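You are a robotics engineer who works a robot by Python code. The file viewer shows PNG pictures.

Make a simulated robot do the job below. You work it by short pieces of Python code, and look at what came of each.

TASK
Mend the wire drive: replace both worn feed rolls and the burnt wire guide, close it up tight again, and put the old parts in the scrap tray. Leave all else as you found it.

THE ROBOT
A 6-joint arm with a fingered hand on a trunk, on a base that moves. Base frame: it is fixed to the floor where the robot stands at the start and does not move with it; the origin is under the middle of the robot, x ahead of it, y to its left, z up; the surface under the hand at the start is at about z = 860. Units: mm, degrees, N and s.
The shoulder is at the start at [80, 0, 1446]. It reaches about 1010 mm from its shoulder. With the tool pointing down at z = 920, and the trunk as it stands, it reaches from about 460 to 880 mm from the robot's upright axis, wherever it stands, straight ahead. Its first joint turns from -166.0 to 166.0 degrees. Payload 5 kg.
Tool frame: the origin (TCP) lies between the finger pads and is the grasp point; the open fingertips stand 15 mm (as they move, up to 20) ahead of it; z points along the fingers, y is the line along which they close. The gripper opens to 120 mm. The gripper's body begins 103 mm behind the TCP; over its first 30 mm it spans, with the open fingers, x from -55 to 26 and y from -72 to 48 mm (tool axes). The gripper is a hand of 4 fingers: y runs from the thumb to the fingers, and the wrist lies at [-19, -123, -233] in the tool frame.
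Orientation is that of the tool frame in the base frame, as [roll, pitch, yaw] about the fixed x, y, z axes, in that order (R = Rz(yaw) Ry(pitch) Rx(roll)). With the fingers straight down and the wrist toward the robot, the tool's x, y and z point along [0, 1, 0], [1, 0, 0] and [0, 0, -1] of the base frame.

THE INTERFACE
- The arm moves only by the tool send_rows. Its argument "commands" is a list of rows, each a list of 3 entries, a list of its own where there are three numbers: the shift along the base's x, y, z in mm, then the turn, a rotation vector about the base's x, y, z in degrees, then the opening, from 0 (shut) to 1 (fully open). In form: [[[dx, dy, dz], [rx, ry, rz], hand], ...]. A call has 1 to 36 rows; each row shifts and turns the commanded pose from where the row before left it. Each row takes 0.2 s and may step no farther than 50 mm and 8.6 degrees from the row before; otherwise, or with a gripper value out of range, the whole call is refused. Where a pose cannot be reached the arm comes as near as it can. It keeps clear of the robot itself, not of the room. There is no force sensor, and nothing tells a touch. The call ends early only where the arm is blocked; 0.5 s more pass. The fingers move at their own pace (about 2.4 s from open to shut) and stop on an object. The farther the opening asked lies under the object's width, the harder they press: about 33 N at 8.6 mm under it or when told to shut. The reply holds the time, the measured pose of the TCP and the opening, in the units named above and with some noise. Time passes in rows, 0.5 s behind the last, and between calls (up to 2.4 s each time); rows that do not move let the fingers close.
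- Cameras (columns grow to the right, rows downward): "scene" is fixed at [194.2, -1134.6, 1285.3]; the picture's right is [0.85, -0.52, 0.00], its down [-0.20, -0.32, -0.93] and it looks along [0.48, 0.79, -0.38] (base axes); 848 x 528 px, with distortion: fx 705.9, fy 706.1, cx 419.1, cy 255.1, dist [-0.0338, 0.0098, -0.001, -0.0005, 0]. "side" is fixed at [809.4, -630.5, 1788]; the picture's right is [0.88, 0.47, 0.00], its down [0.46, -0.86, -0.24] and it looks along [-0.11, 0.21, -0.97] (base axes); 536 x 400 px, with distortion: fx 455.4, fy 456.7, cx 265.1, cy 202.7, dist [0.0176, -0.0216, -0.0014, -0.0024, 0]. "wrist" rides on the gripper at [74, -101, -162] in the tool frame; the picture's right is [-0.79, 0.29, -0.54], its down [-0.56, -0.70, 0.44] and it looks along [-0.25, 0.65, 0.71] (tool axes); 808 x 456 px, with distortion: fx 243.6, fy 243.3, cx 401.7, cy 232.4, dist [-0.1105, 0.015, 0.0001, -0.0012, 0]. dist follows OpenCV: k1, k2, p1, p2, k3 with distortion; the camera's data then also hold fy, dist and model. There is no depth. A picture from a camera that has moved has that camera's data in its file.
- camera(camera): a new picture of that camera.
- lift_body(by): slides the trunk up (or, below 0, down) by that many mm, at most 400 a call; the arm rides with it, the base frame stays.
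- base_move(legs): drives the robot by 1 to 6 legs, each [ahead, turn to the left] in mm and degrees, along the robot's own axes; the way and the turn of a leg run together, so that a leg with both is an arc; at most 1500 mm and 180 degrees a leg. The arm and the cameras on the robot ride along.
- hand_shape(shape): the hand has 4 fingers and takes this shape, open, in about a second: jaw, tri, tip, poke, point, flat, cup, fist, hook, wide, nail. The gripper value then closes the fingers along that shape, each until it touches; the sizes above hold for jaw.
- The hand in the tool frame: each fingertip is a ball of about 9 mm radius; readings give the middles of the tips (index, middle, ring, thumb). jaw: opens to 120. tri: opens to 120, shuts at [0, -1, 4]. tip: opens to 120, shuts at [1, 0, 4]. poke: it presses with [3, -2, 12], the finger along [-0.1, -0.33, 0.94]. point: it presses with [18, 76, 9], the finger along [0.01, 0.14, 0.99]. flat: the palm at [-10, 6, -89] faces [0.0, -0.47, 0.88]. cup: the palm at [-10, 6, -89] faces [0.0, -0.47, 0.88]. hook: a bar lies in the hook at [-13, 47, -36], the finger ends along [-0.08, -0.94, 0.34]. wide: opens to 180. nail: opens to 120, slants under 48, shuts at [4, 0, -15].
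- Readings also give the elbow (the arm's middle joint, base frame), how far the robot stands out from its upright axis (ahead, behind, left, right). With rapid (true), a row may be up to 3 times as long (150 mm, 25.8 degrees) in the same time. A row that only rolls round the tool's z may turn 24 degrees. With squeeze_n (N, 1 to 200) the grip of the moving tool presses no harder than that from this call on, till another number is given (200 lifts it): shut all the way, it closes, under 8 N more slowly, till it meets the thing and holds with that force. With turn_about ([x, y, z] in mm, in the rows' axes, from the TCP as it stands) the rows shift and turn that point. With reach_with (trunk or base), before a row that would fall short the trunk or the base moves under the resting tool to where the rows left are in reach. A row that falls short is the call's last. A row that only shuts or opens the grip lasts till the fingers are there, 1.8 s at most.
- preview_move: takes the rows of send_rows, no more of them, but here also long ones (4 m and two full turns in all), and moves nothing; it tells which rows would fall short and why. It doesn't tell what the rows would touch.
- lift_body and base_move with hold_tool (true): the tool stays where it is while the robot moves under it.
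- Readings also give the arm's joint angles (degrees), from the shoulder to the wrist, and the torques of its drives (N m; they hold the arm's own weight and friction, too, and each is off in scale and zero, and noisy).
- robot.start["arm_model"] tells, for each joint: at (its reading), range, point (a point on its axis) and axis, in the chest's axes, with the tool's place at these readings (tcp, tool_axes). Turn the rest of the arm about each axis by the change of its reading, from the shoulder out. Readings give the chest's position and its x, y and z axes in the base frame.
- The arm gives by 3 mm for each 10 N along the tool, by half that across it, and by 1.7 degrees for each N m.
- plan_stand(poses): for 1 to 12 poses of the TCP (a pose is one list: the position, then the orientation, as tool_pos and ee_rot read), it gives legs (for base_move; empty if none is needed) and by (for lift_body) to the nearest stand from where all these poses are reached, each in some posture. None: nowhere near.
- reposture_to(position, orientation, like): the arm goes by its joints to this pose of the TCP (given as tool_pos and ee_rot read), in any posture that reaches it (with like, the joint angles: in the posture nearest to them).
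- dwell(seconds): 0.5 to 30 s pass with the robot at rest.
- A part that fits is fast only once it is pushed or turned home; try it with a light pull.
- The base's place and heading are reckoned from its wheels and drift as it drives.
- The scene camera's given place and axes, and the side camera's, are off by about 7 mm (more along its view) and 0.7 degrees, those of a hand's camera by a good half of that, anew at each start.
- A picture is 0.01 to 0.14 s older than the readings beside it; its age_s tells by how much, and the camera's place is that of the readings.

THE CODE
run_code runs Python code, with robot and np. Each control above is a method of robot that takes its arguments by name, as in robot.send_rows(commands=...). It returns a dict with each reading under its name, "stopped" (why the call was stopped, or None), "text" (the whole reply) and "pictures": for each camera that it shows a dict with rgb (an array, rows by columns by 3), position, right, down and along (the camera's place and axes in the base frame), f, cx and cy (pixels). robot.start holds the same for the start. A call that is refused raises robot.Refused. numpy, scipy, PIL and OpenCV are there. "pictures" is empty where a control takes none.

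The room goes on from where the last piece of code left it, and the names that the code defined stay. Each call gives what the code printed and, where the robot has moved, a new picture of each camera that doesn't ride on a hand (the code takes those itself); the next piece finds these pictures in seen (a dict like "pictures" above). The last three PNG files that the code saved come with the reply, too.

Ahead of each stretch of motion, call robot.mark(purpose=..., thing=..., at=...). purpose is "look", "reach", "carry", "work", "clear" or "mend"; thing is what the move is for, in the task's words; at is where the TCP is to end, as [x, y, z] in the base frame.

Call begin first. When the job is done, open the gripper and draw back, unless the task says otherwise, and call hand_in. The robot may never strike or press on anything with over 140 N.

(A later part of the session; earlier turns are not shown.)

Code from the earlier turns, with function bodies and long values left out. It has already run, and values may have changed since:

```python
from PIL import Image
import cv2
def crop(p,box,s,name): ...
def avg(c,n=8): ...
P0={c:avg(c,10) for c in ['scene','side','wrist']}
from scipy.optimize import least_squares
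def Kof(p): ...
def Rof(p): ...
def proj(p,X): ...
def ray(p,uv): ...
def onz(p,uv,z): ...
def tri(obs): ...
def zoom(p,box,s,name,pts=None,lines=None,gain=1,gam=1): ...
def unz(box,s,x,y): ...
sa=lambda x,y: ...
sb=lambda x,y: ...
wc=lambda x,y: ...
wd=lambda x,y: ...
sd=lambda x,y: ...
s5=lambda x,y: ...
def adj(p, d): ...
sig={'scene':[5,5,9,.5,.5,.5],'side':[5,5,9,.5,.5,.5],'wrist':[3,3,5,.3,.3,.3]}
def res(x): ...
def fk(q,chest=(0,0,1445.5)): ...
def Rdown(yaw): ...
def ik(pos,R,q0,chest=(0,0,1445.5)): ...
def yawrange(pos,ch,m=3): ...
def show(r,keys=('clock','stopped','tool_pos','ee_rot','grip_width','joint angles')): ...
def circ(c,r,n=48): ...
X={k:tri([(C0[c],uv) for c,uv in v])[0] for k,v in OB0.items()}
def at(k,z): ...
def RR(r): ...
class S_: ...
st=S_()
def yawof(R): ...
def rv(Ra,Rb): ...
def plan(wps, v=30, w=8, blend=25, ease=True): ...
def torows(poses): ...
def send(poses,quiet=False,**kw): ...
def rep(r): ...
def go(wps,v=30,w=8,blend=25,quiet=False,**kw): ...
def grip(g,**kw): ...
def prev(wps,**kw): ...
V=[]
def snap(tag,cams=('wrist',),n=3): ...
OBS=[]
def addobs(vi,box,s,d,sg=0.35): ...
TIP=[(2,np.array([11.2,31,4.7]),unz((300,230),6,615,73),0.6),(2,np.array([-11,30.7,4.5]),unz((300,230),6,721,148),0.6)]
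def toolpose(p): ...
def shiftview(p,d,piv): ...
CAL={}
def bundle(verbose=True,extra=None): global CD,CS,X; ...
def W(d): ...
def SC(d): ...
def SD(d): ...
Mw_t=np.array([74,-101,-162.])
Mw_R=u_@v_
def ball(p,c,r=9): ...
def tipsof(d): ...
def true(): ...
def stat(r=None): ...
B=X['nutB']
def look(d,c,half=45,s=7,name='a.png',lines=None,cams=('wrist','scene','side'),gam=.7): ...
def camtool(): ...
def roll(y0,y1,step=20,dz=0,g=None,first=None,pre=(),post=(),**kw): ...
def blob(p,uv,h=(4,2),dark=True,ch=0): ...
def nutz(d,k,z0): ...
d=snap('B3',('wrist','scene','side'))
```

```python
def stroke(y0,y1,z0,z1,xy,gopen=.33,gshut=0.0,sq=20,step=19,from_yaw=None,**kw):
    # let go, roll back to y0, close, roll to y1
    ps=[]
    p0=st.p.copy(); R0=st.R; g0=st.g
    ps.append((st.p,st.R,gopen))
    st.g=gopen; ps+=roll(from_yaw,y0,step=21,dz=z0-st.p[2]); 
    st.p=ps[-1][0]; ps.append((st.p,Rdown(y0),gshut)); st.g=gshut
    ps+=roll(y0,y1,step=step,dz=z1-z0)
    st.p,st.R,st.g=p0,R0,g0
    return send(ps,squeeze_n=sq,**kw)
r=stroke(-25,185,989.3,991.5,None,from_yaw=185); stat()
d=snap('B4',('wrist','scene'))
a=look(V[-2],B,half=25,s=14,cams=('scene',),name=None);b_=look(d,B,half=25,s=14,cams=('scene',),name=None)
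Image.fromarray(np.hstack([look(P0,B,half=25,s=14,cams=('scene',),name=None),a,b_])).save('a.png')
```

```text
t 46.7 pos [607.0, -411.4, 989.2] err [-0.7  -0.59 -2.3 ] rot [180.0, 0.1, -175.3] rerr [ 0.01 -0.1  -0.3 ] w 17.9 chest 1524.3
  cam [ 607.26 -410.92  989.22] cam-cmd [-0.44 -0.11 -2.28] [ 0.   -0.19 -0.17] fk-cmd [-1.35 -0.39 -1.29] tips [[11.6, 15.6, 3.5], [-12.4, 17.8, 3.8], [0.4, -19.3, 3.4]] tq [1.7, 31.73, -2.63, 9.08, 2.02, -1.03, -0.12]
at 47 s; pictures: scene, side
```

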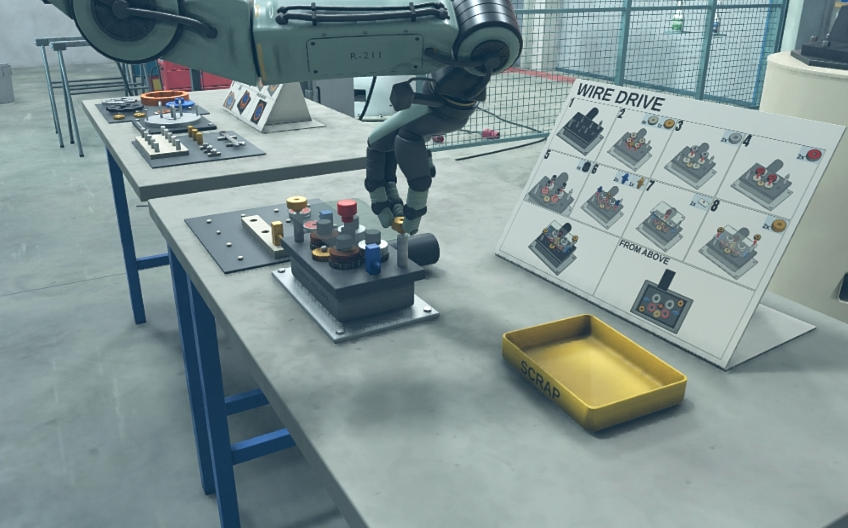

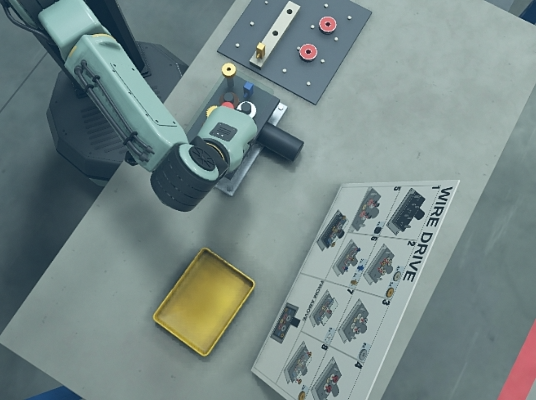

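View /workdir/runs/start0/a.png

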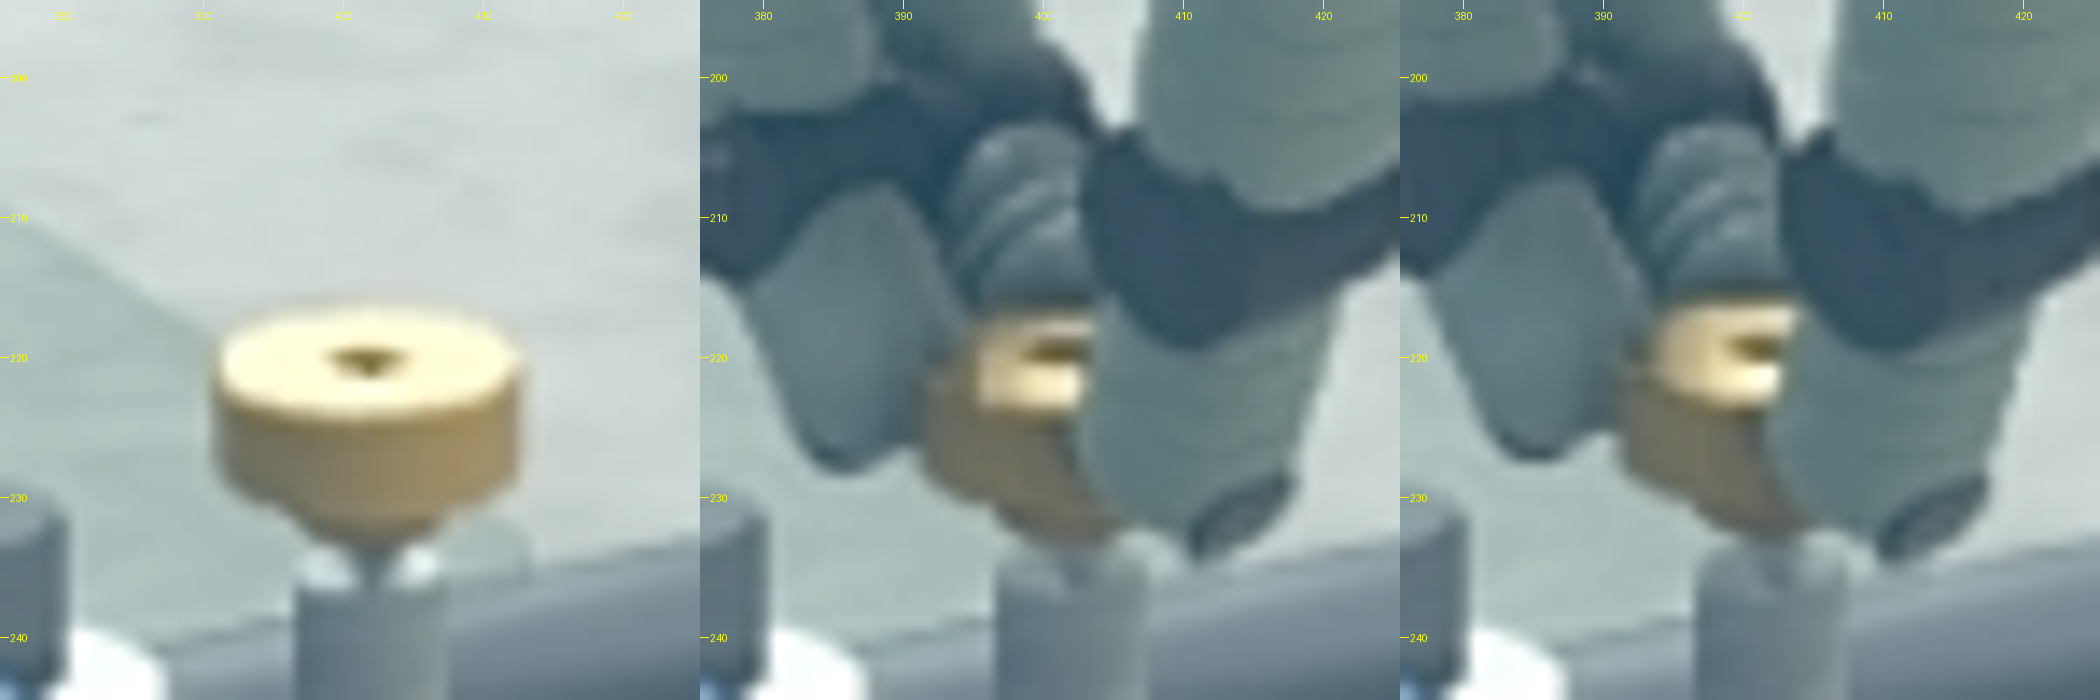

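```python
def holez(d,k,zg,du=(-1.5,-.2)):
    p=SC(d); u,v=proj(p,at(k,zg))[0]; im=p['rgb'][:,:,0].astype(np.float32)
    vs=np.arange(-2.6,2.61,.1); gx,gy=np.meshgrid(np.linspace(*du,4)+u,vs+v)
    pr=cv2.remap(im,gx.astype(np.float32),gy.astype(np.float32),cv2.INTER_CUBIC).mean(1)
    i=4+np.argmin(pr[4:-4]); lo=max(0,i-14); hi=min(len(pr),i+15)
    w=np.clip(pr[i]+.5*(min(pr[lo:i+1].max(),pr[i:hi].max())-pr[i])-pr[lo:hi],0,None); dv=(w*vs[lo:hi]).sum()/w.sum()
    k_=proj(p,at(k,zg+1))[0][1]-v
    return zg+dv/k_
print([round(holez(x,'nutB',988),2) for x in (P0,V[-3],V[-2],V[-1])])
zB=[holez(P0,'nutB',987.3),holez(V[-2],'nutB',988),holez(V[-1],'nutB',988.5)]
for i in range(3):
    z0=988.8+zB[-1]-zB[0]-.2
    r=stroke(-25,185,z0,z0+2.6,None,from_yaw=185,gshut=.03)
    d=snap('Bs',('wrist','scene')); zB.append(holez(d,'nutB',zB[-1]+1.3)); print(i,np.array(zB))
    if zB[-1]-zB[-2]>1.2: break
look(d,B,half=25,s=14,cams=('scene','wrist'),name='d.png')
```

```text
[np.float64(986.96), np.float64(987.22), np.float64(987.91), np.float64(988.12)]
t 55.3 pos [608.5, -412.0, 990.3] err [ 0.8  -1.19 -2.06] rot [-180.0, 0.4, -175.1] rerr [ 0.03 -0.4  -0.1 ] w 19.0 chest 1524.3
0 [986.96 987.91 988.13 988.9 ]
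t 63.9 pos [606.8, -410.4, 990.2] err [-0.9   0.41 -2.94] rot [-180.0, 0.2, -175.2] rerr [ 0.02 -0.2  -0.2 ] w 18.8 chest 1524.3
1 [986.96 987.91 988.13 988.9  989.28]
t 72.7 pos [609.1, -411.5, 992.2] err [ 1.4  -0.69 -1.31] rot [179.9, 0.5, -175.2] rerr [ 0.14 -0.49 -0.2 ] w 18.8 chest 1524.3
2 [986.96 987.91 988.13 988.9  989.28 993.88]
at 73 s; pictures: scene, side, d.png
```

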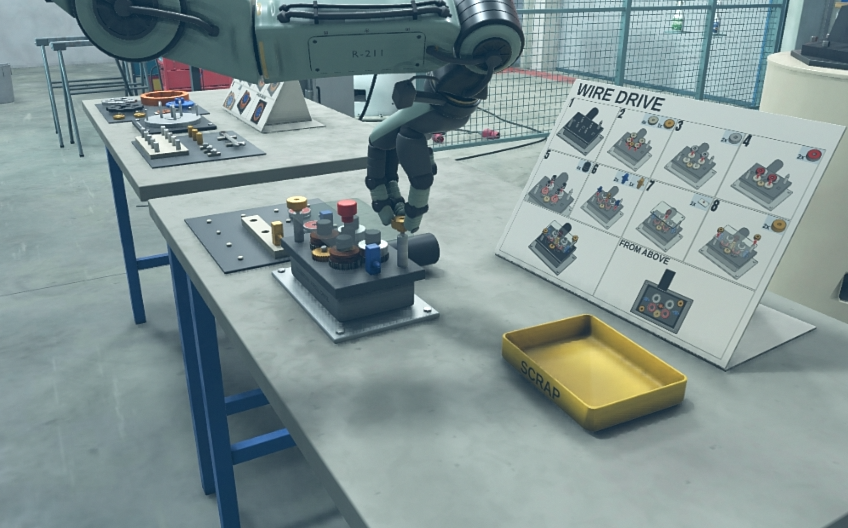

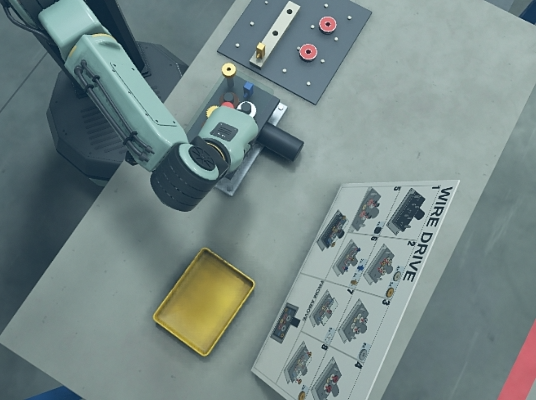

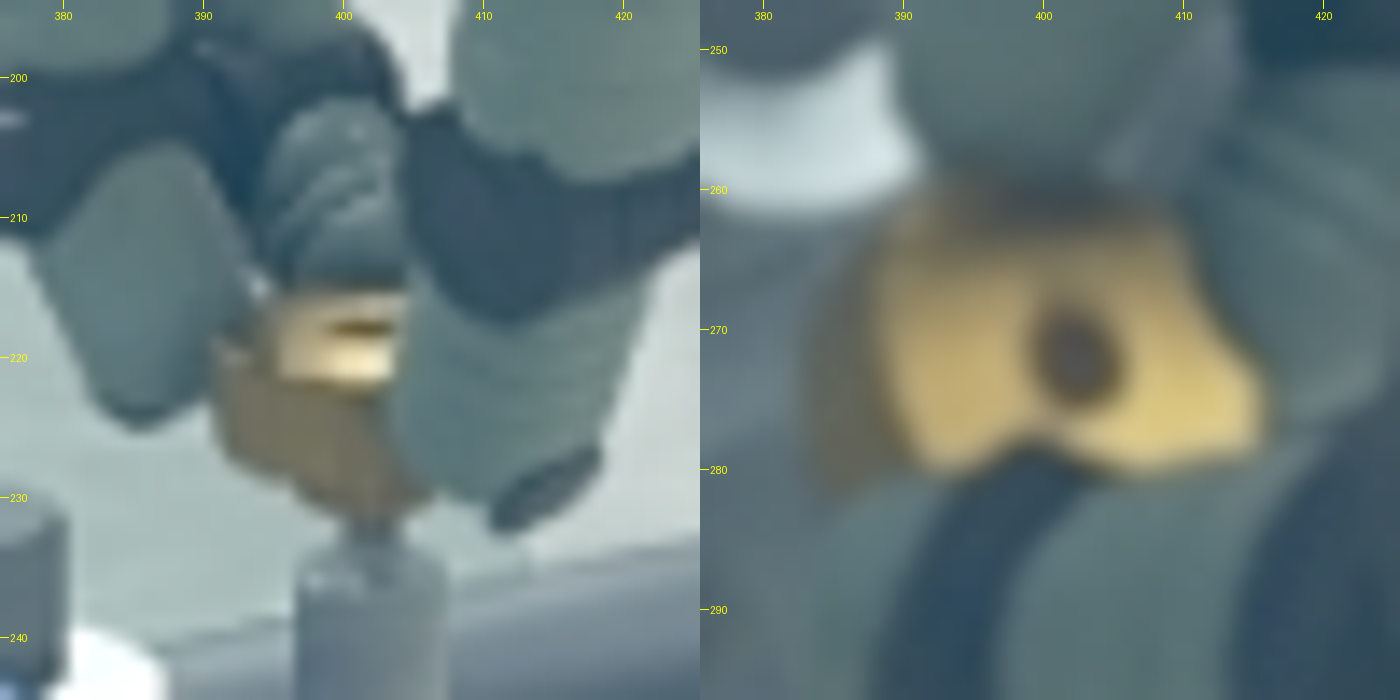

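```python
import time
def holez(d,k,zg,du=(-1.5,-.2)):
    p=SC(d); u,v=proj(p,at(k,zg))[0]; im=p['rgb'][:,:,0].astype(np.float32)
    vs=np.arange(-5,5.01,.1); gx,gy=np.meshgrid(np.linspace(*du,4)+u,vs+v)
    pr=cv2.remap(im,gx.astype(np.float32),gy.astype(np.float32),cv2.INTER_CUBIC).mean(1)
    sc=np.array([min(pr[i-17:i].max(),pr[i:i+18].max())-pr[i] if 25<=i<=75 else -1 for i in range(len(pr))])
    i=np.argmax(sc); lo=i-12; hi=i+13
    w=np.clip(pr[i]+.6*sc[i]-pr[lo:hi],0,None); dv=(w*vs[lo:hi]).sum()/w.sum()
    return zg+dv/(proj(p,at(k,zg+1))[0][1]-v)
zB[-1]=holez(d,'nutB',990); print(zB[-1])
def stroke(y0,y1,z0,z1,from_yaw,gopen=.33,gshut=0.04,sq=20,step=21,**kw):
    p0=st.p.copy(); R0=st.R; g0=st.g
    ps=[(st.p,st.R,gopen)]
    st.g=gopen; ps+=roll(from_yaw,y0,step=23,dz=z0-st.p[2])
    st.p=ps[-1][0]; ps.append((st.p,Rdown(y0),gshut)); st.g=gshut
    ps+=roll(y0,y1,step=step,dz=z1-z0)
    st.p,st.R,st.g=p0,R0,g0
    return send(ps,squeeze_n=sq,**kw)
for i in range(4):
    z0=988.6+zB[-1]-zB[0]
    r=stroke(-25,190,z0,z0+3.0,185 if i==0 else 190)
    d=snap('Bs',('wrist','scene')); zB.append(holez(d,'nutB',zB[-1]+1.3)); print(i,np.array(zB))
    if abs(zB[-1]-zB[-2]-.6)>.55: break
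look(d,B,half=25,s=14,cams=('scene','wrist'),name='e.png')
```

```text
990.0592158934187
t 81.3 pos [608.7, -411.4, 992.2] err [ 1.   -0.59 -2.49] rot [179.9, 0.4, -170.0] rerr [ 0.17 -0.38  0.  ] w 18.9 chest 1524.3
0 [986.96 987.91 988.13 988.9  989.28 990.06 990.49]
t 90.0 pos [607.6, -411.2, 993.6] err [-0.1  -0.39 -1.53] rot [179.9, 0.2, -169.8] rerr [ 0.13 -0.18  0.2 ] w 14.3 chest 1524.4
1 [986.96 987.91 988.13 988.9  989.28 990.06 990.49 992.79]
at 90 s; pictures: scene, side, e.png
```

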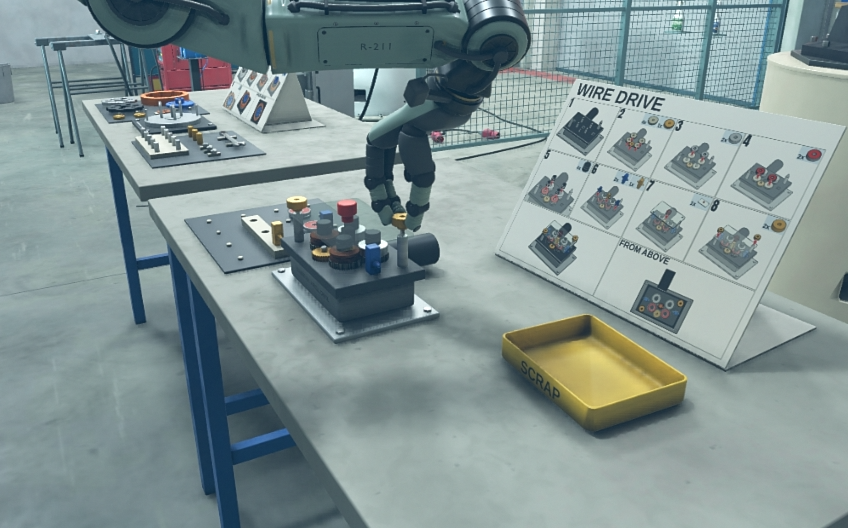

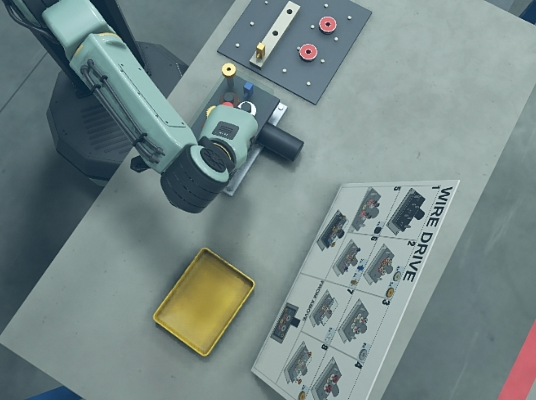

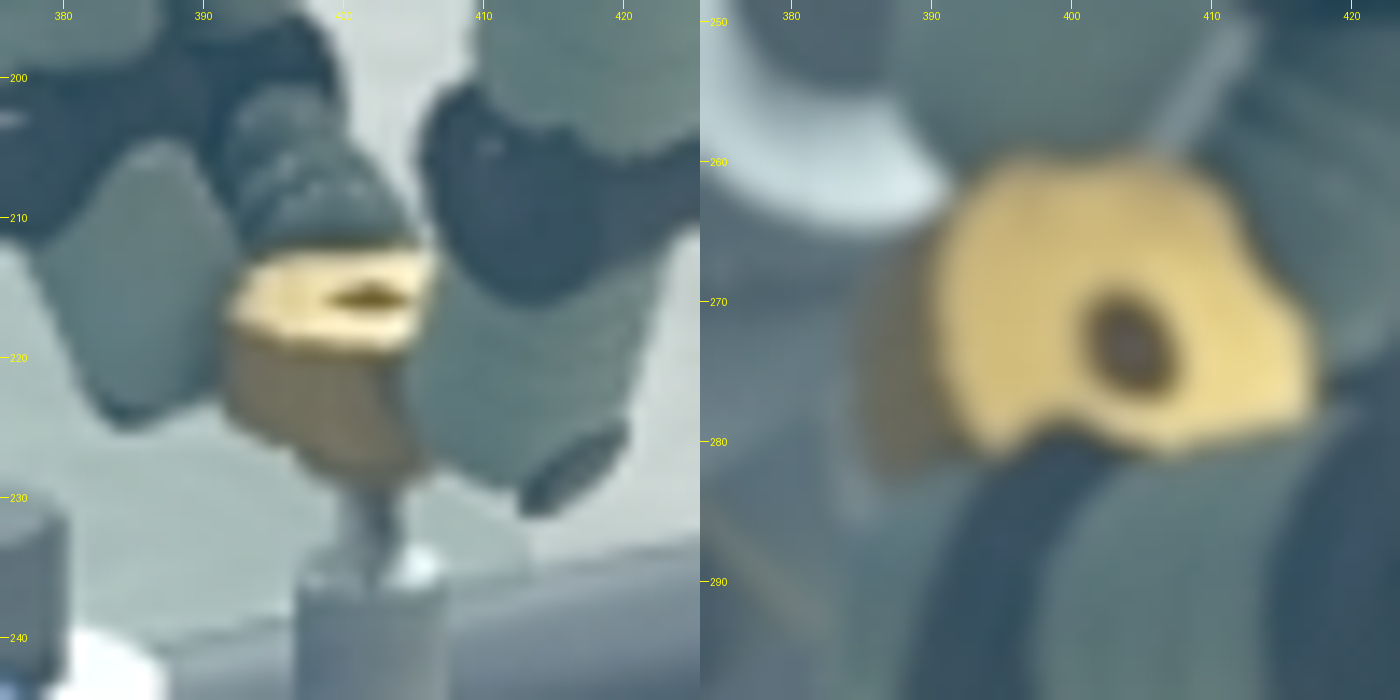

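```python
stat()
robot.mark(purpose='carry',thing='brass nut (right) of the cover',at=[720,-250,878])
r=go([(st.p+[0,0,20],None,None)],v=7); stat()
d=snap('Blift',('wrist','scene','side'))
look(d,B+[0,0,8],half=35,s=14,cams=('scene','wrist'),name='a1.png')
zoom(W(d),(230,90,480,360),5,'a2.png',gam=.8)
```

```text
cam [ 609.05 -410.13  993.35] cam-cmd [ 1.35  0.68 -1.77] [ 0.12 -0.11  0.21] fk-cmd [-0.29  0.81 -0.9 ] tips [[11.1, 16.3, 5.6], [-10.8, 16.2, 4.8], [0.1, -20.0, 3.7]] tq [2.26, 34.16, -2.62, 9.18, 1.88, -0.81, -0.16]
t 91.3 pos [608.6, -409.2, 1015.4] err [0.9  1.61 0.27] rot [-180.0, 0.0, -169.9] rerr [-0.  -0.   0.1] w 15.1 chest 1524.4
  cam [ 608.14 -409.28 1012.17] cam-cmd [ 0.43  1.53 -2.96] [-0.07  0.    0.1 ] fk-cmd [ 0.08  1.98 -1.41] tips [[12.0, 15.9, 4.6], [-10.8, 16.2, 4.8], [0.1, -20.0, 3.7]] tq [3.56, 32.17, -3.23, 8.49, 1.43, -1.3, -0.05]
at 91 s; pictures: scene, side, a1.png, a2.png
```

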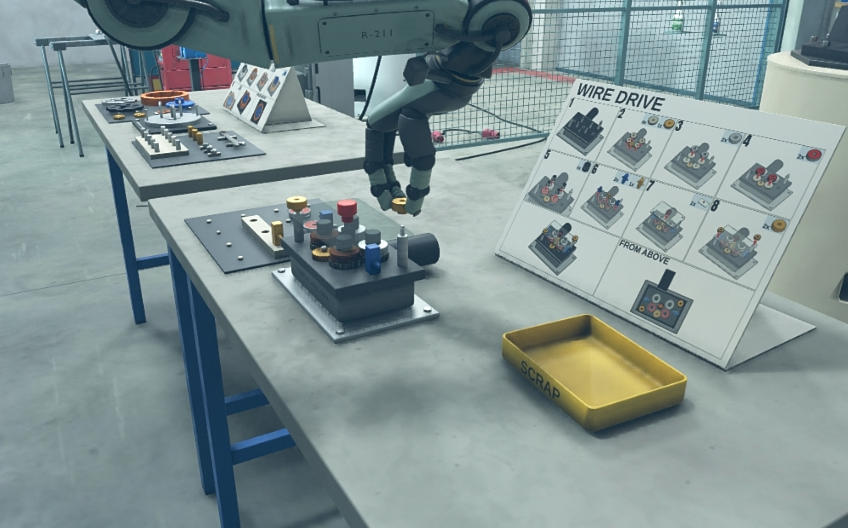

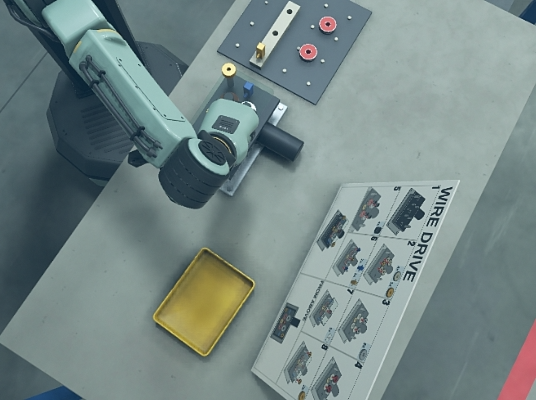

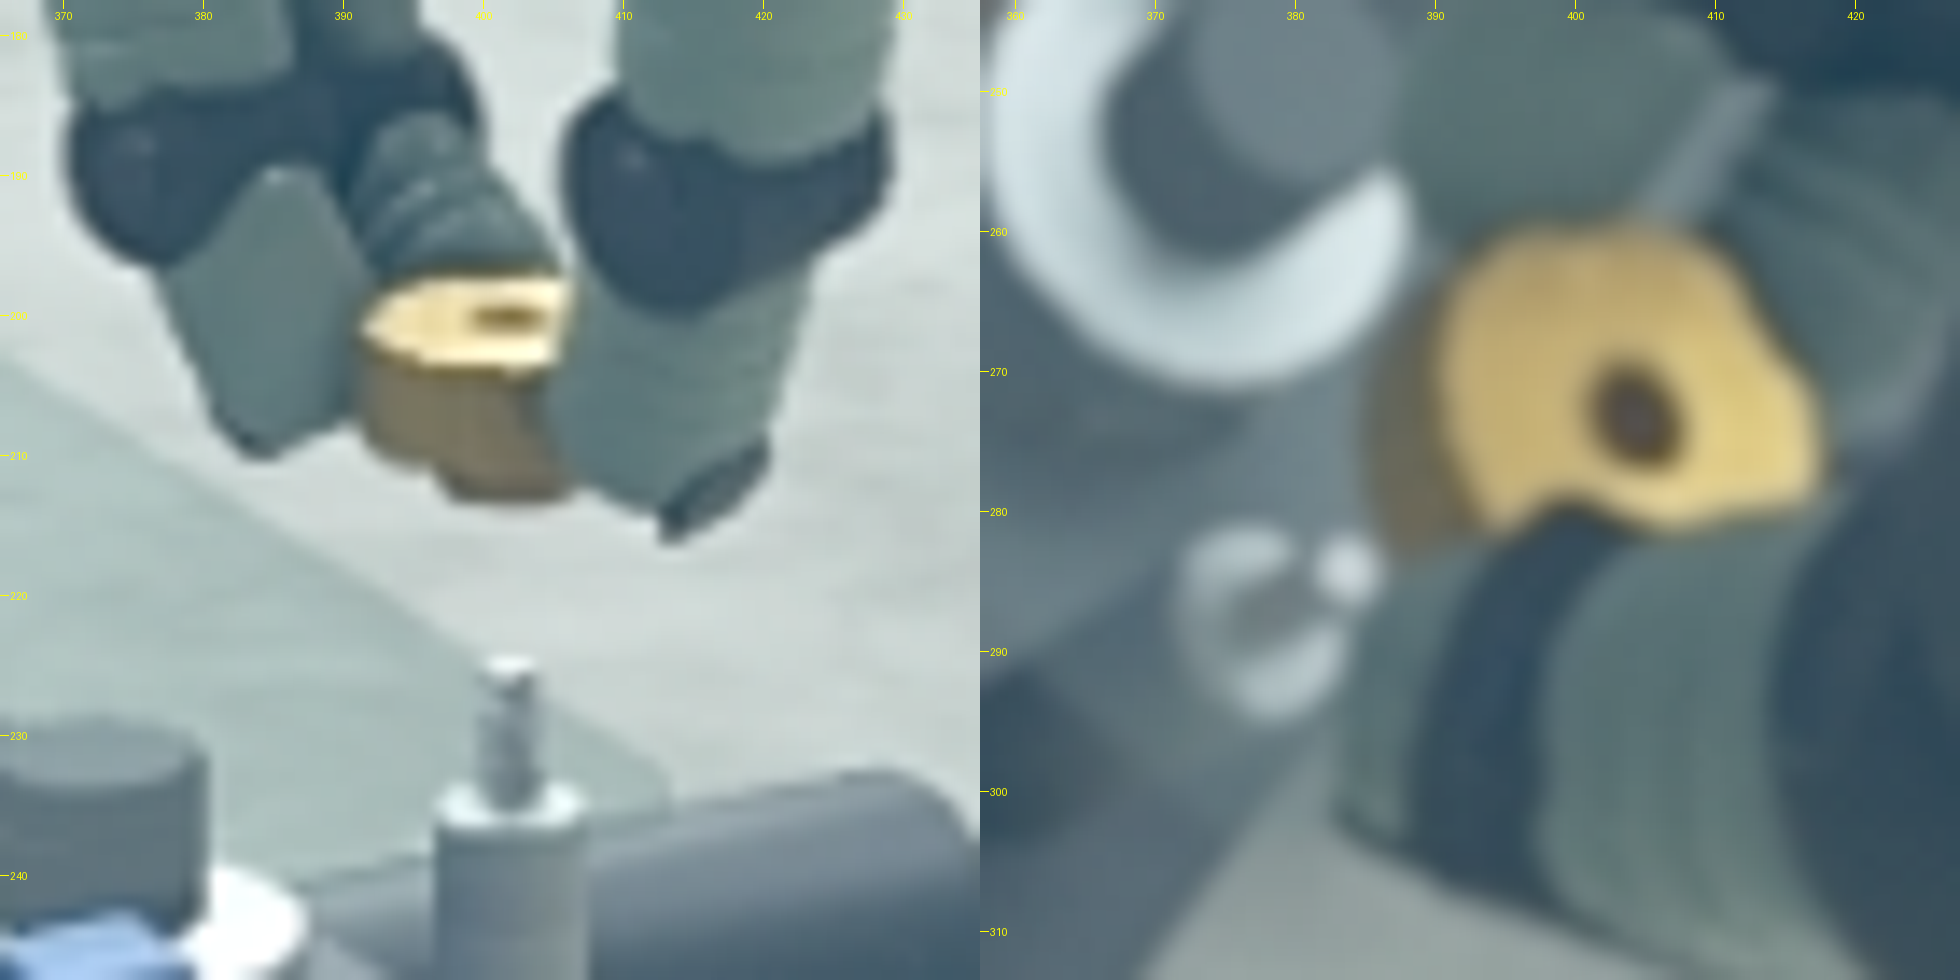

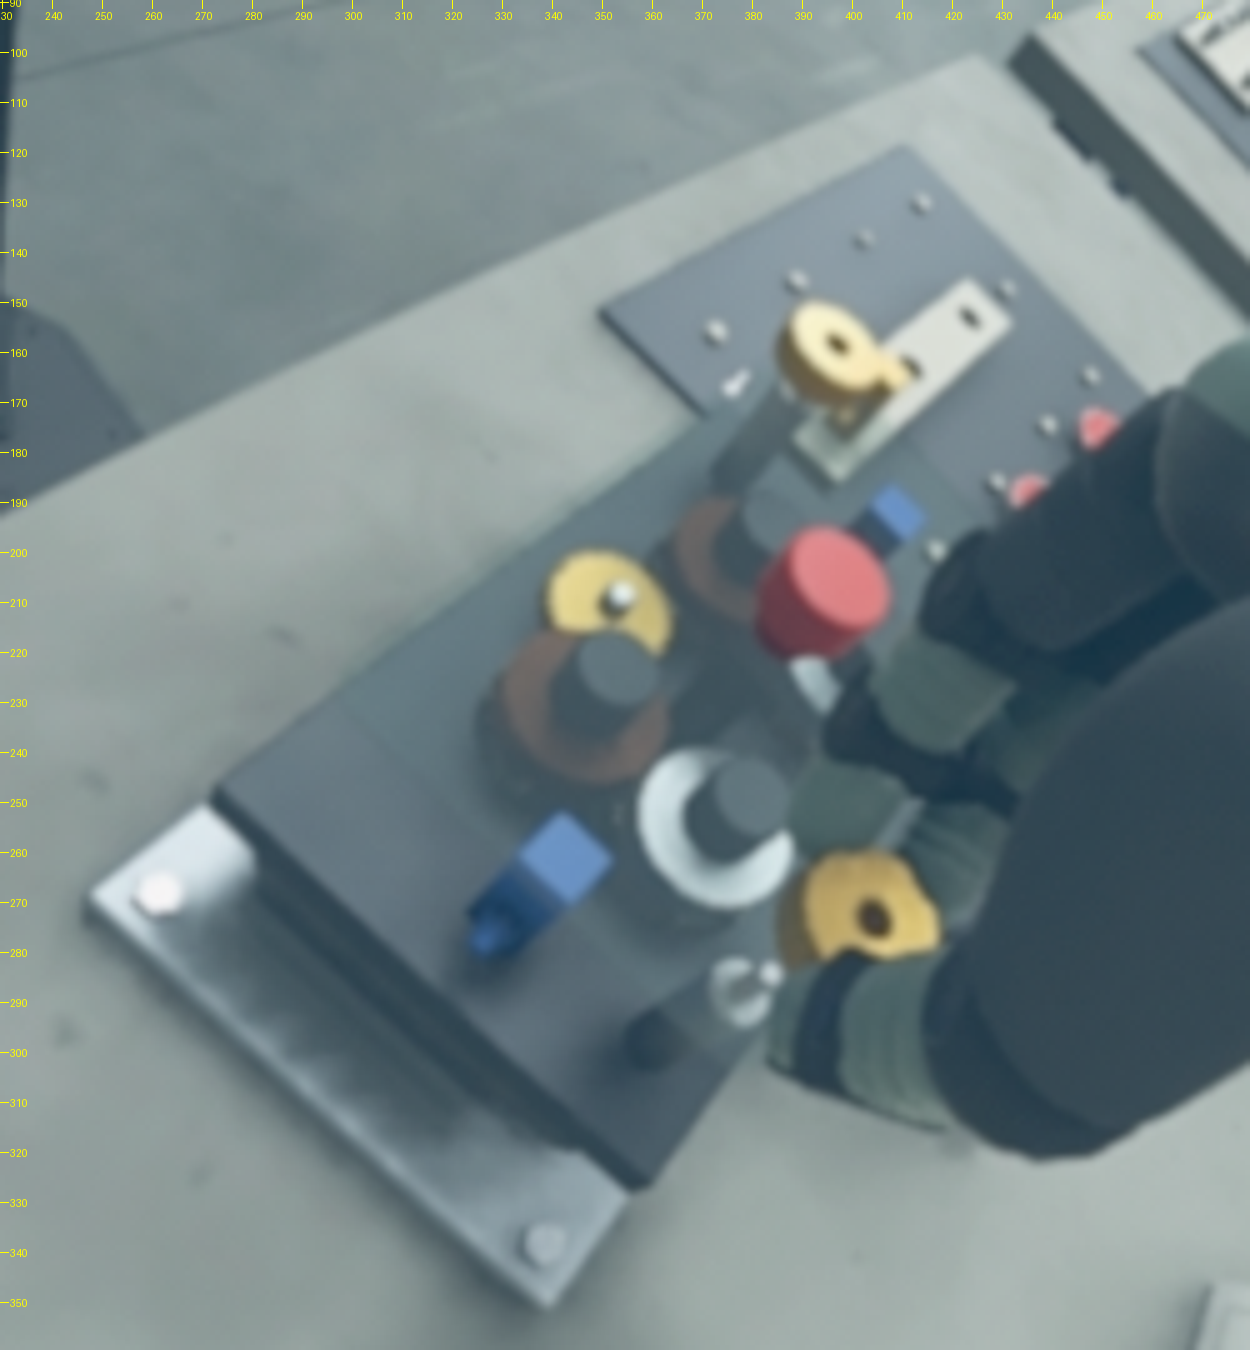

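```python
iL=len(V)-1
for v in V: v.setdefault('cmd',None)
V[0]['cmd']=np.array([551.7,-450.7,1116.9]);V[1]['cmd']=np.array([590,-425,1075.]);V[2]['cmd']=np.array([615,-407,1022.]);V[iL]['cmd']=st.p.copy()
def snap(tag,cams=('wrist',),n=3):
    d={c:avg(c,n) for c in cams}; d['tag']=tag; d['r']=st.last; d['cmd']=st.p.copy(); d['cmdR']=st.R.copy(); V.append(d); return d
addobs(iL,(230,90),5,dict(nutA=(839,343),knob=(838,576),pin=(623,594),blueL=(899,510),blueR=(566,857),capR=(617,667),capFR=(752,795),bNR=(160,892),s1=(717,330),s2=(798,280),s3=(866,237),h1=(969,317),m1=(936,550),m2=(997,481),m3=(1049,424),m4=(1092,374),matNR=(601,312),k1=(283,635),k2=(95,780),k3=(65,1032),studB=(771,973)))
addobs(0,(140,170),6,dict(k1=(582,1044),k2=(827,1170),k3=(1077,1098)),.5)
addobs(1,(130,170),5,dict(k1=(1025,1242),k3=(1200,1076)),.6)
u0,v0=[int(x) for x in proj(SC(d),B+[0,0,8])[0]]
OBS.append(('scene','studB',unz((u0-35,v0-35),14,509,664),.3))
X['studB']=at('nutB',981.)
for k,z in dict(k1=(582,1044),k2=(827,1170),k3=(1077,1098)).items(): X[k]=onz(W(V[0]),unz((140,170),6,*z),862)
for k in ['k1','k2','k3']: print(k,[proj(W(V[i]),X[k])[0] for i in (0,1,iL)],[o[2] for o in OBS if o[1]==k])
```

```text
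k1 [array([236.5, 343.5]), array([334.16, 417.57]), array([287.23, 216.57])] [array([286.1, 216.5]), array([236.5, 343.5]), array([334.5, 417.9])]
k2 [array([277.33, 364.5 ]), array([368.79, 384.93]), array([249.61, 245.49])] [array([248.5, 245.5]), array([277.33, 364.5 ])]
k3 [array([319. , 352.5]), array([376.87, 342.83]), array([243.63, 296.24])] [array([242.5, 295.9]), array([319. , 352.5]), array([369.5, 384.7])]
at 91 s; pictures: none, as the robot has not moved
```

```python
OBS=[(o[0],'k2',o[2],o[3]) if (o[0]==1 and o[1]=='k3') else o for o in OBS]
import inspect
VS=[.8,.8,.8,.1,.1,.1]
def bundle(verbose=True):
    global CS,CD,X
    nm=sorted({o[1] for o in OBS}); vs=sorted({o[0] for o in OBS if isinstance(o[0],int)})
    ni={k:i for i,k in enumerate(nm)}; o0=27+6*len(vs)
    grp={}
    for o in OBS: grp.setdefault(o[0],[]).append(o)
    G={k:(np.array([ni[o[1]] for o in v]),np.array([o[2] for o in v]),np.array([o[3] for o in v])) for k,v in grp.items()}
    tp={v:toolpose(V[v]['wrist']) for v in range(len(V)) if 'wrist' in V[v]}
    def cams_(x):
        fr=np.r_[x[18:20],0,0,0,x[20]]; piv=np.array([0,-200,0.])
        C={'scene':shiftview(adj(P0['scene'],x[0:6]),fr,piv),'side':shiftview(adj(P0['side'],x[6:12]),fr,piv),'w0':shiftview(shiftview(adj(P0['wrist'],x[12:18]),x[21:27],np.array([560,-444,1118.])),fr,piv)}
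        for j,v in enumerate(vs): C[v]=shiftview(adj(V[v]['wrist'],x[12:18]),x[27+6*j:33+6*j],tp[v][0])
        return C
    def res(x,det=False):
        C=cams_(x); Xs=x[o0:].reshape(-1,3); r=[]
        for k,(ii,uv,sg) in G.items():
            e=proj(C[k],Xs[ii])-uv; r.append((e/sg[:,None]).ravel())
            if det: print(k,'rms',np.sqrt((e**2).mean()).round(2),[(nm[i],np.round(a,1)) for i,a in zip(ii,e) if np.abs(a).max()>.8])
        for v,pt,uv,sg in TIP:
            e=proj(adj(V[v]['wrist'],x[12:18]),tp[v][0]+tp[v][1]@pt)[0]-uv; r.append(e/sg)
            if det: print('tip',e)
        for v,pt,uv,sg in STIP:
            j=vs.index(v); dd=x[27+6*j:33+6*j]
            e=proj(C['scene'],tp[v][0]+dd[:3]+tp[v][1]@pt)[0]-uv; r.append(e/sg)
            if det: print('stip',e)
        for j,v in enumerate(vs):
            t=tp[v][0]+x[27+6*j:30+6*j]; r.append((t-V[v]['r']['tool_pos'])/.8)
            if det: print(v,V[v]['tag'],'true',t,'true-cmd',t-V[v]['cmd'],'true-read',t-V[v]['r']['tool_pos'],'true-cam',x[27+6*j:33+6*j])
        r+= [x[0:6]/sig['scene'],x[6:12]/sig['side'],x[12:18]/sig['wrist'],x[18:21]/[15,15,1.5],x[21:o0]/np.tile(VS,len(vs)+1)]
        return np.concatenate(r)
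    x0=np.r_[CAL['x'][:21],np.zeros(6+6*len(vs)),np.concatenate([X[k] for k in nm])]
    s=least_squares(res,x0,loss='soft_l1',f_scale=2,x_scale='jac'); x=s.x; CAL['x']=x[:21]
    C=cams_(x); CS,CD=C['scene'],C['side']; CAL['C']=C
    for k in nm: X[k]=x[o0+3*ni[k]:o0+3*ni[k]+3]
    if verbose:
        res(x,True); print(x[:18].reshape(3,6),x[18:21])
        cov=np.linalg.inv(s.jac.T@s.jac); i=o0+3*ni['knob']; print('sd knob',np.sqrt(np.diag(cov)[i:i+3]))
        for k in ['nutA','nutB','studB','knob','capL','capR','new1','new2','gnew','plNR','k1','k2','k3']: print(k,X[k])
STIP=[(0,np.array([-11.1,69,5]),unz((300,100),9,1213,248),.5),(1,np.array(V[1]['r']['fingertips'][1]),unz((320,125),9,931,917-540),.5),(2,np.array([11.2,31,4.7]),unz((330,170),9,786,1386-1080),.5),(2,np.array([-11,30.7,4.5]),unz((330,170),9,622,1386-1080),.5)]
bundle()
print('nut top now',holez(d,'nutB',1013.5))
```

```text
scene rms 0.2 []
w0 rms 0.24 [('bFR', array([-1.4,  0.5]))]
side rms 0.32 [('bFR', array([-0.1,  1. ])), ('shTL', array([ 0.5, -1. ])), ('shBL', array([0.4, 1.3]))]
0 rms 0.16 []
1 rms 0.25 []
2 rms 0.16 []
13 rms 0.17 []
tip [-0.53 -0.32]
tip [0.22 0.14]
stip [-0.34  0.08]
stip [0.32 0.09]
stip [ 0.   -0.22]
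stip [-0.01  0.09]
0 v1 true [ 552.29 -449.56 1116.9 ] true-cmd [ 0.59  1.14 -0.  ] true-read [ 0.59  1.14 -0.  ] true-cam [-0.46 -0.56 -0.25 -0.01  0.06  0.02]
1 v2 true [ 590.76 -424.46 1074.45] true-cmd [ 0.76  0.54 -0.55] true-read [-0.64  0.14  0.55] true-cam [ 0.59 -0.4  -0.5   0.02 -0.    0.05]
2 v3 true [ 614.98 -406.39 1020.52] true-cmd [-0.02  0.61 -1.48] true-read [-0.92  0.81  0.22] true-cam [ 0.04 -0.33 -0.48 -0.01  0.01 -0.  ]
13 Blift true [ 608.73 -409.51 1013.56] true-cmd [ 1.03  1.3  -1.57] true-read [ 0.13 -0.31 -1.84] true-cam [ 0.59 -0.24  1.39  0.01  0.01 -0.06]
[[-2.32  3.76  5.21  0.13 -0.01 -0.29]
 [-0.23 -2.16  1.17 -0.07  0.69 -0.37]
 [-1.8   6.82 -5.1  -0.32 -0.23 -0.18]] [-4.84 -3.   -0.5 ]
sd knob [0.51 0.62 0.64]
nutA [ 528.74 -258.15  986.67]
nutB [ 607.69 -410.25  986.48]
studB [ 607.82 -410.22  979.86]
knob [ 568.52 -333.93  995.63]
capL [ 549.23 -299.76  962.45]
capR [ 546.62 -366.69  961.77]
new1 [635.19  -1.01 878.31]
new2 [627.25 -84.38 878.3 ]
gnew [ 538.58 -144.34  915.81]
plNR [ 502.36 -430.67  924.32]
k1 [ 469.62 -360.6   861.26]
k2 [ 469.45 -424.98  861.59]
k3 [ 509.57 -472.38  861.43]
nut top now 1012.517295443158
at 91 s; pictures: none, as the robot has not moved
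```

```python
robot.mark(purpose='carry',thing='brass nut (right) of the cover',at=[600,-510,878])
wp=[([604,-500,1005],130,None),([600,-510,900],80,None)]
ps=plan(wp,v=30,w=8.3,blend=30)
def chain(*segs):
    # segs: (waypoints, kwargs) planned one behind the other; or ('g',value)
    p0,R0,g0=st.p,st.R,st.g; out=[]
    for s_ in segs:
        if s_[0]=='g': out.append((st.p,st.R,s_[1]))
        elif s_[0]=='wait': out+= [(st.p,st.R,st.g)]*s_[1]
        elif s_[0]=='roll': out+=roll(*s_[1],**(s_[2] if len(s_)>2 else {}))
        else: out+=plan(s_[0],**s_[1])
        st.p,st.R,st.g=out[-1]
    st.p,st.R,st.g=p0,R0,g0
    return out
ps=chain((wp,dict(v=30,w=8,blend=25)),([([600,-510,881],None,None)],dict(v=8)))
print(len(ps),robot.preview_move(commands=torows(ps))['text'])
r=send(ps); stat()
d=snap('Bpark',('wrist','scene','side'))
X['pB']=np.array([600.6,-509.1,878])
print(holez(d,'pB',878.4))
look(d,X['pB'],half=35,s=9,name='a1.png',lines=[circ(at('pB',861.4),8)])
```

```text
19 every row is in reach
fingertips at the last pose, as now bent (base frame): [[618.0, -500.0, 875.0], [615.0, -523.0, 875.0], [590.0, -541.0, 958.0], [581.0, -506.0, 876.0]]
t 95.3 pos [599.8, -509.9, 879.5] err [-0.2  0.1 -1.5] rot [-180.0, 0.0, 80.1] rerr [0.  0.  0.1] w 15.9 chest 1524.4
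  cam [ 601.07 -510.34  879.49] cam-cmd [ 1.07 -0.34 -1.51] [-0.04  0.06  0.13] fk-cmd [-0.33 -0.21 -0.4 ] tips [[10.9, 16.1, 5.3], [-12.2, 17.8, 5.6], [1.6, -19.8, 4.3]] tq [3.78, 23.64, -3.45, 10.79, 1.05, 0.69, -0.07]
879.8862002774747
at 95 s; pictures: scene, side, a1.png
```

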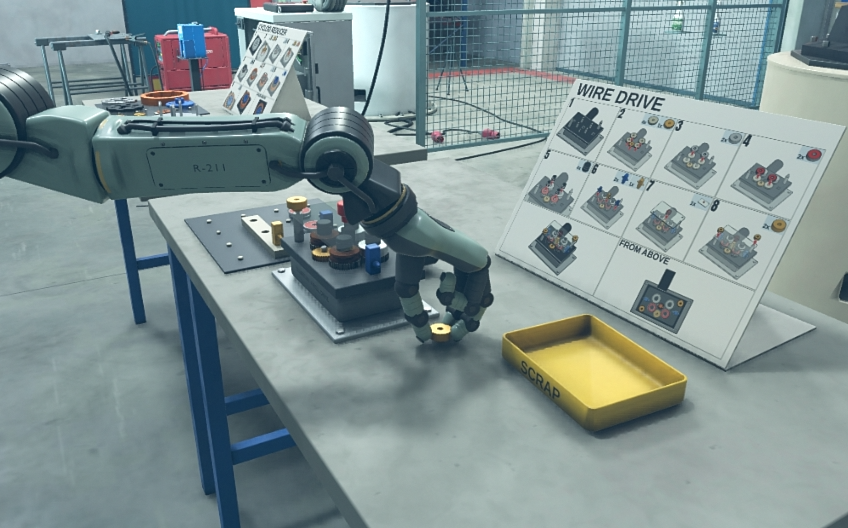

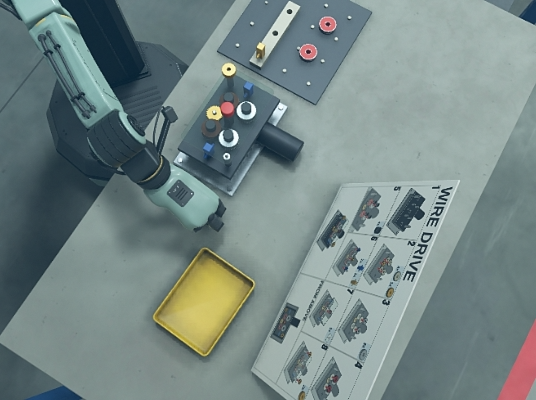

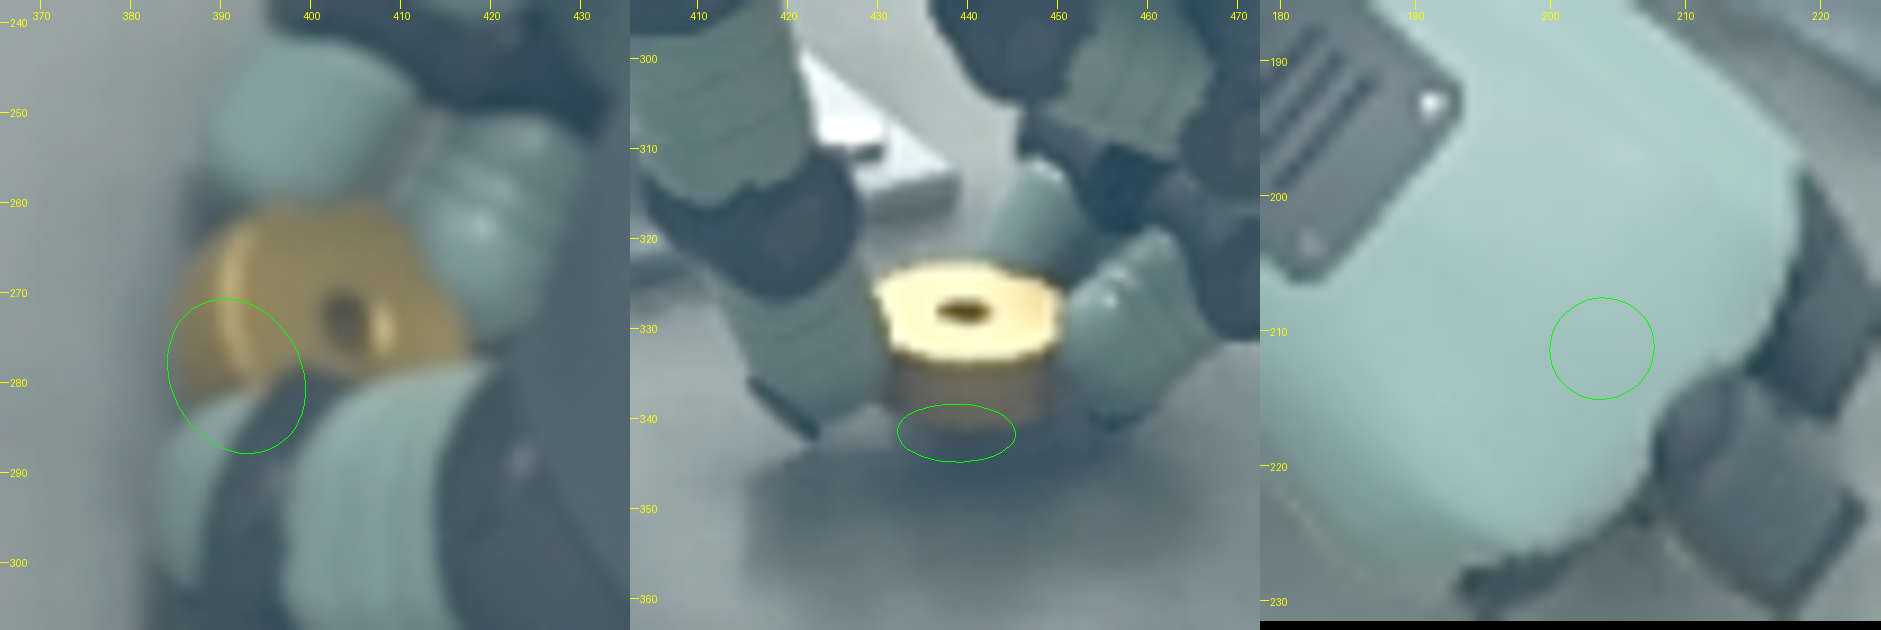

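```python
b=np.array([.6,.7,-1.2])
r=send(chain(([([600,-510,877.2],None,None)],dict(v=4)),('wait',1),('g',.34)),squeeze_n=20)
d=snap('Bdown',('wrist','scene')); X['pB']=np.array([600.6,-509.1,876.4]); print(holez(d,'pB',876.4))
A=X['nutA']
robot.mark(purpose='reach',thing='brass nut (left) of the cover',at=[529,-258,988])
ps=chain(([([600,-510,915],80,None),([590,-480,1035],60,None),(np.r_[A[:2],1035]-b,8,None),(np.r_[A[:2],1006]-b,8,.33)],dict(v=32,w=8,blend=22)))
print(len(ps),robot.preview_move(commands=torows(ps))['text'])
r=send(ps); stat()
d=snap('A0',('wrist','scene','side'))
look(d,A,half=35,s=9,name='a1.png',lines=[circ(A,14)])
print(robot.preview_move(commands=torows(chain(([(np.r_[A[:2],989],8,None)],{}),('roll',(8,195),dict(step=10)))))['text'])
```

```text
t 97.4 pos [600.3, -509.0, 875.7] err [ 0.3  1.  -1.5] rot [-180.0, 0.0, 80.1] rerr [0.  0.  0.1] w 40.0 chest 1524.4
876.9319926644818
15 every row is in reach
fingertips at the last pose, as now bent (base frame): [[543.0, -285.0, 1001.0], [521.0, -288.0, 1001.0], [495.0, -255.0, 1072.0], [524.0, -227.0, 1002.0]]
t 100.8 pos [528.4, -257.4, 1006.2] err [ 0.26  1.45 -1.  ] rot [-180.0, 0.1, 8.0] rerr [-0.01  0.1   0.  ] w 38.9 chest 1524.4
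  cam [ 528.35 -256.26 1004.11] cam-cmd [ 0.21  2.59 -3.09] [0.18 0.16 0.06] fk-cmd [-0.62  1.4  -1.9 ] tips [[11.1, 28.3, 4.7], [-11.7, 28.6, 5.3], [-0.4, -30.5, 3.6]] tq [3.69, 20.37, -2.97, 9.47, -0.9, -0.19, -0.15]
would fall short: row 21 (row 21: joint 5 at its end (1 is at the shoulder); short by 3.0 mm and 6.0 degrees; no clear posture reaches the last pose from here; it does with the base -100.0 mm ahead and 0.0 to the left; it does with the tool turned by [13.0, -8.0, 0.0] degrees about the base axes; with reach_with the robot looks for a place from which the rows are in reach)
fingertips at the last pose, as now bent (base frame): [[511.0, -232.0, 983.0], [533.0, -226.0, 983.0], [563.0, -257.0, 1054.0], [537.0, -286.0, 984.0]]
at 101 s; pictures: scene, side, a1.png
```

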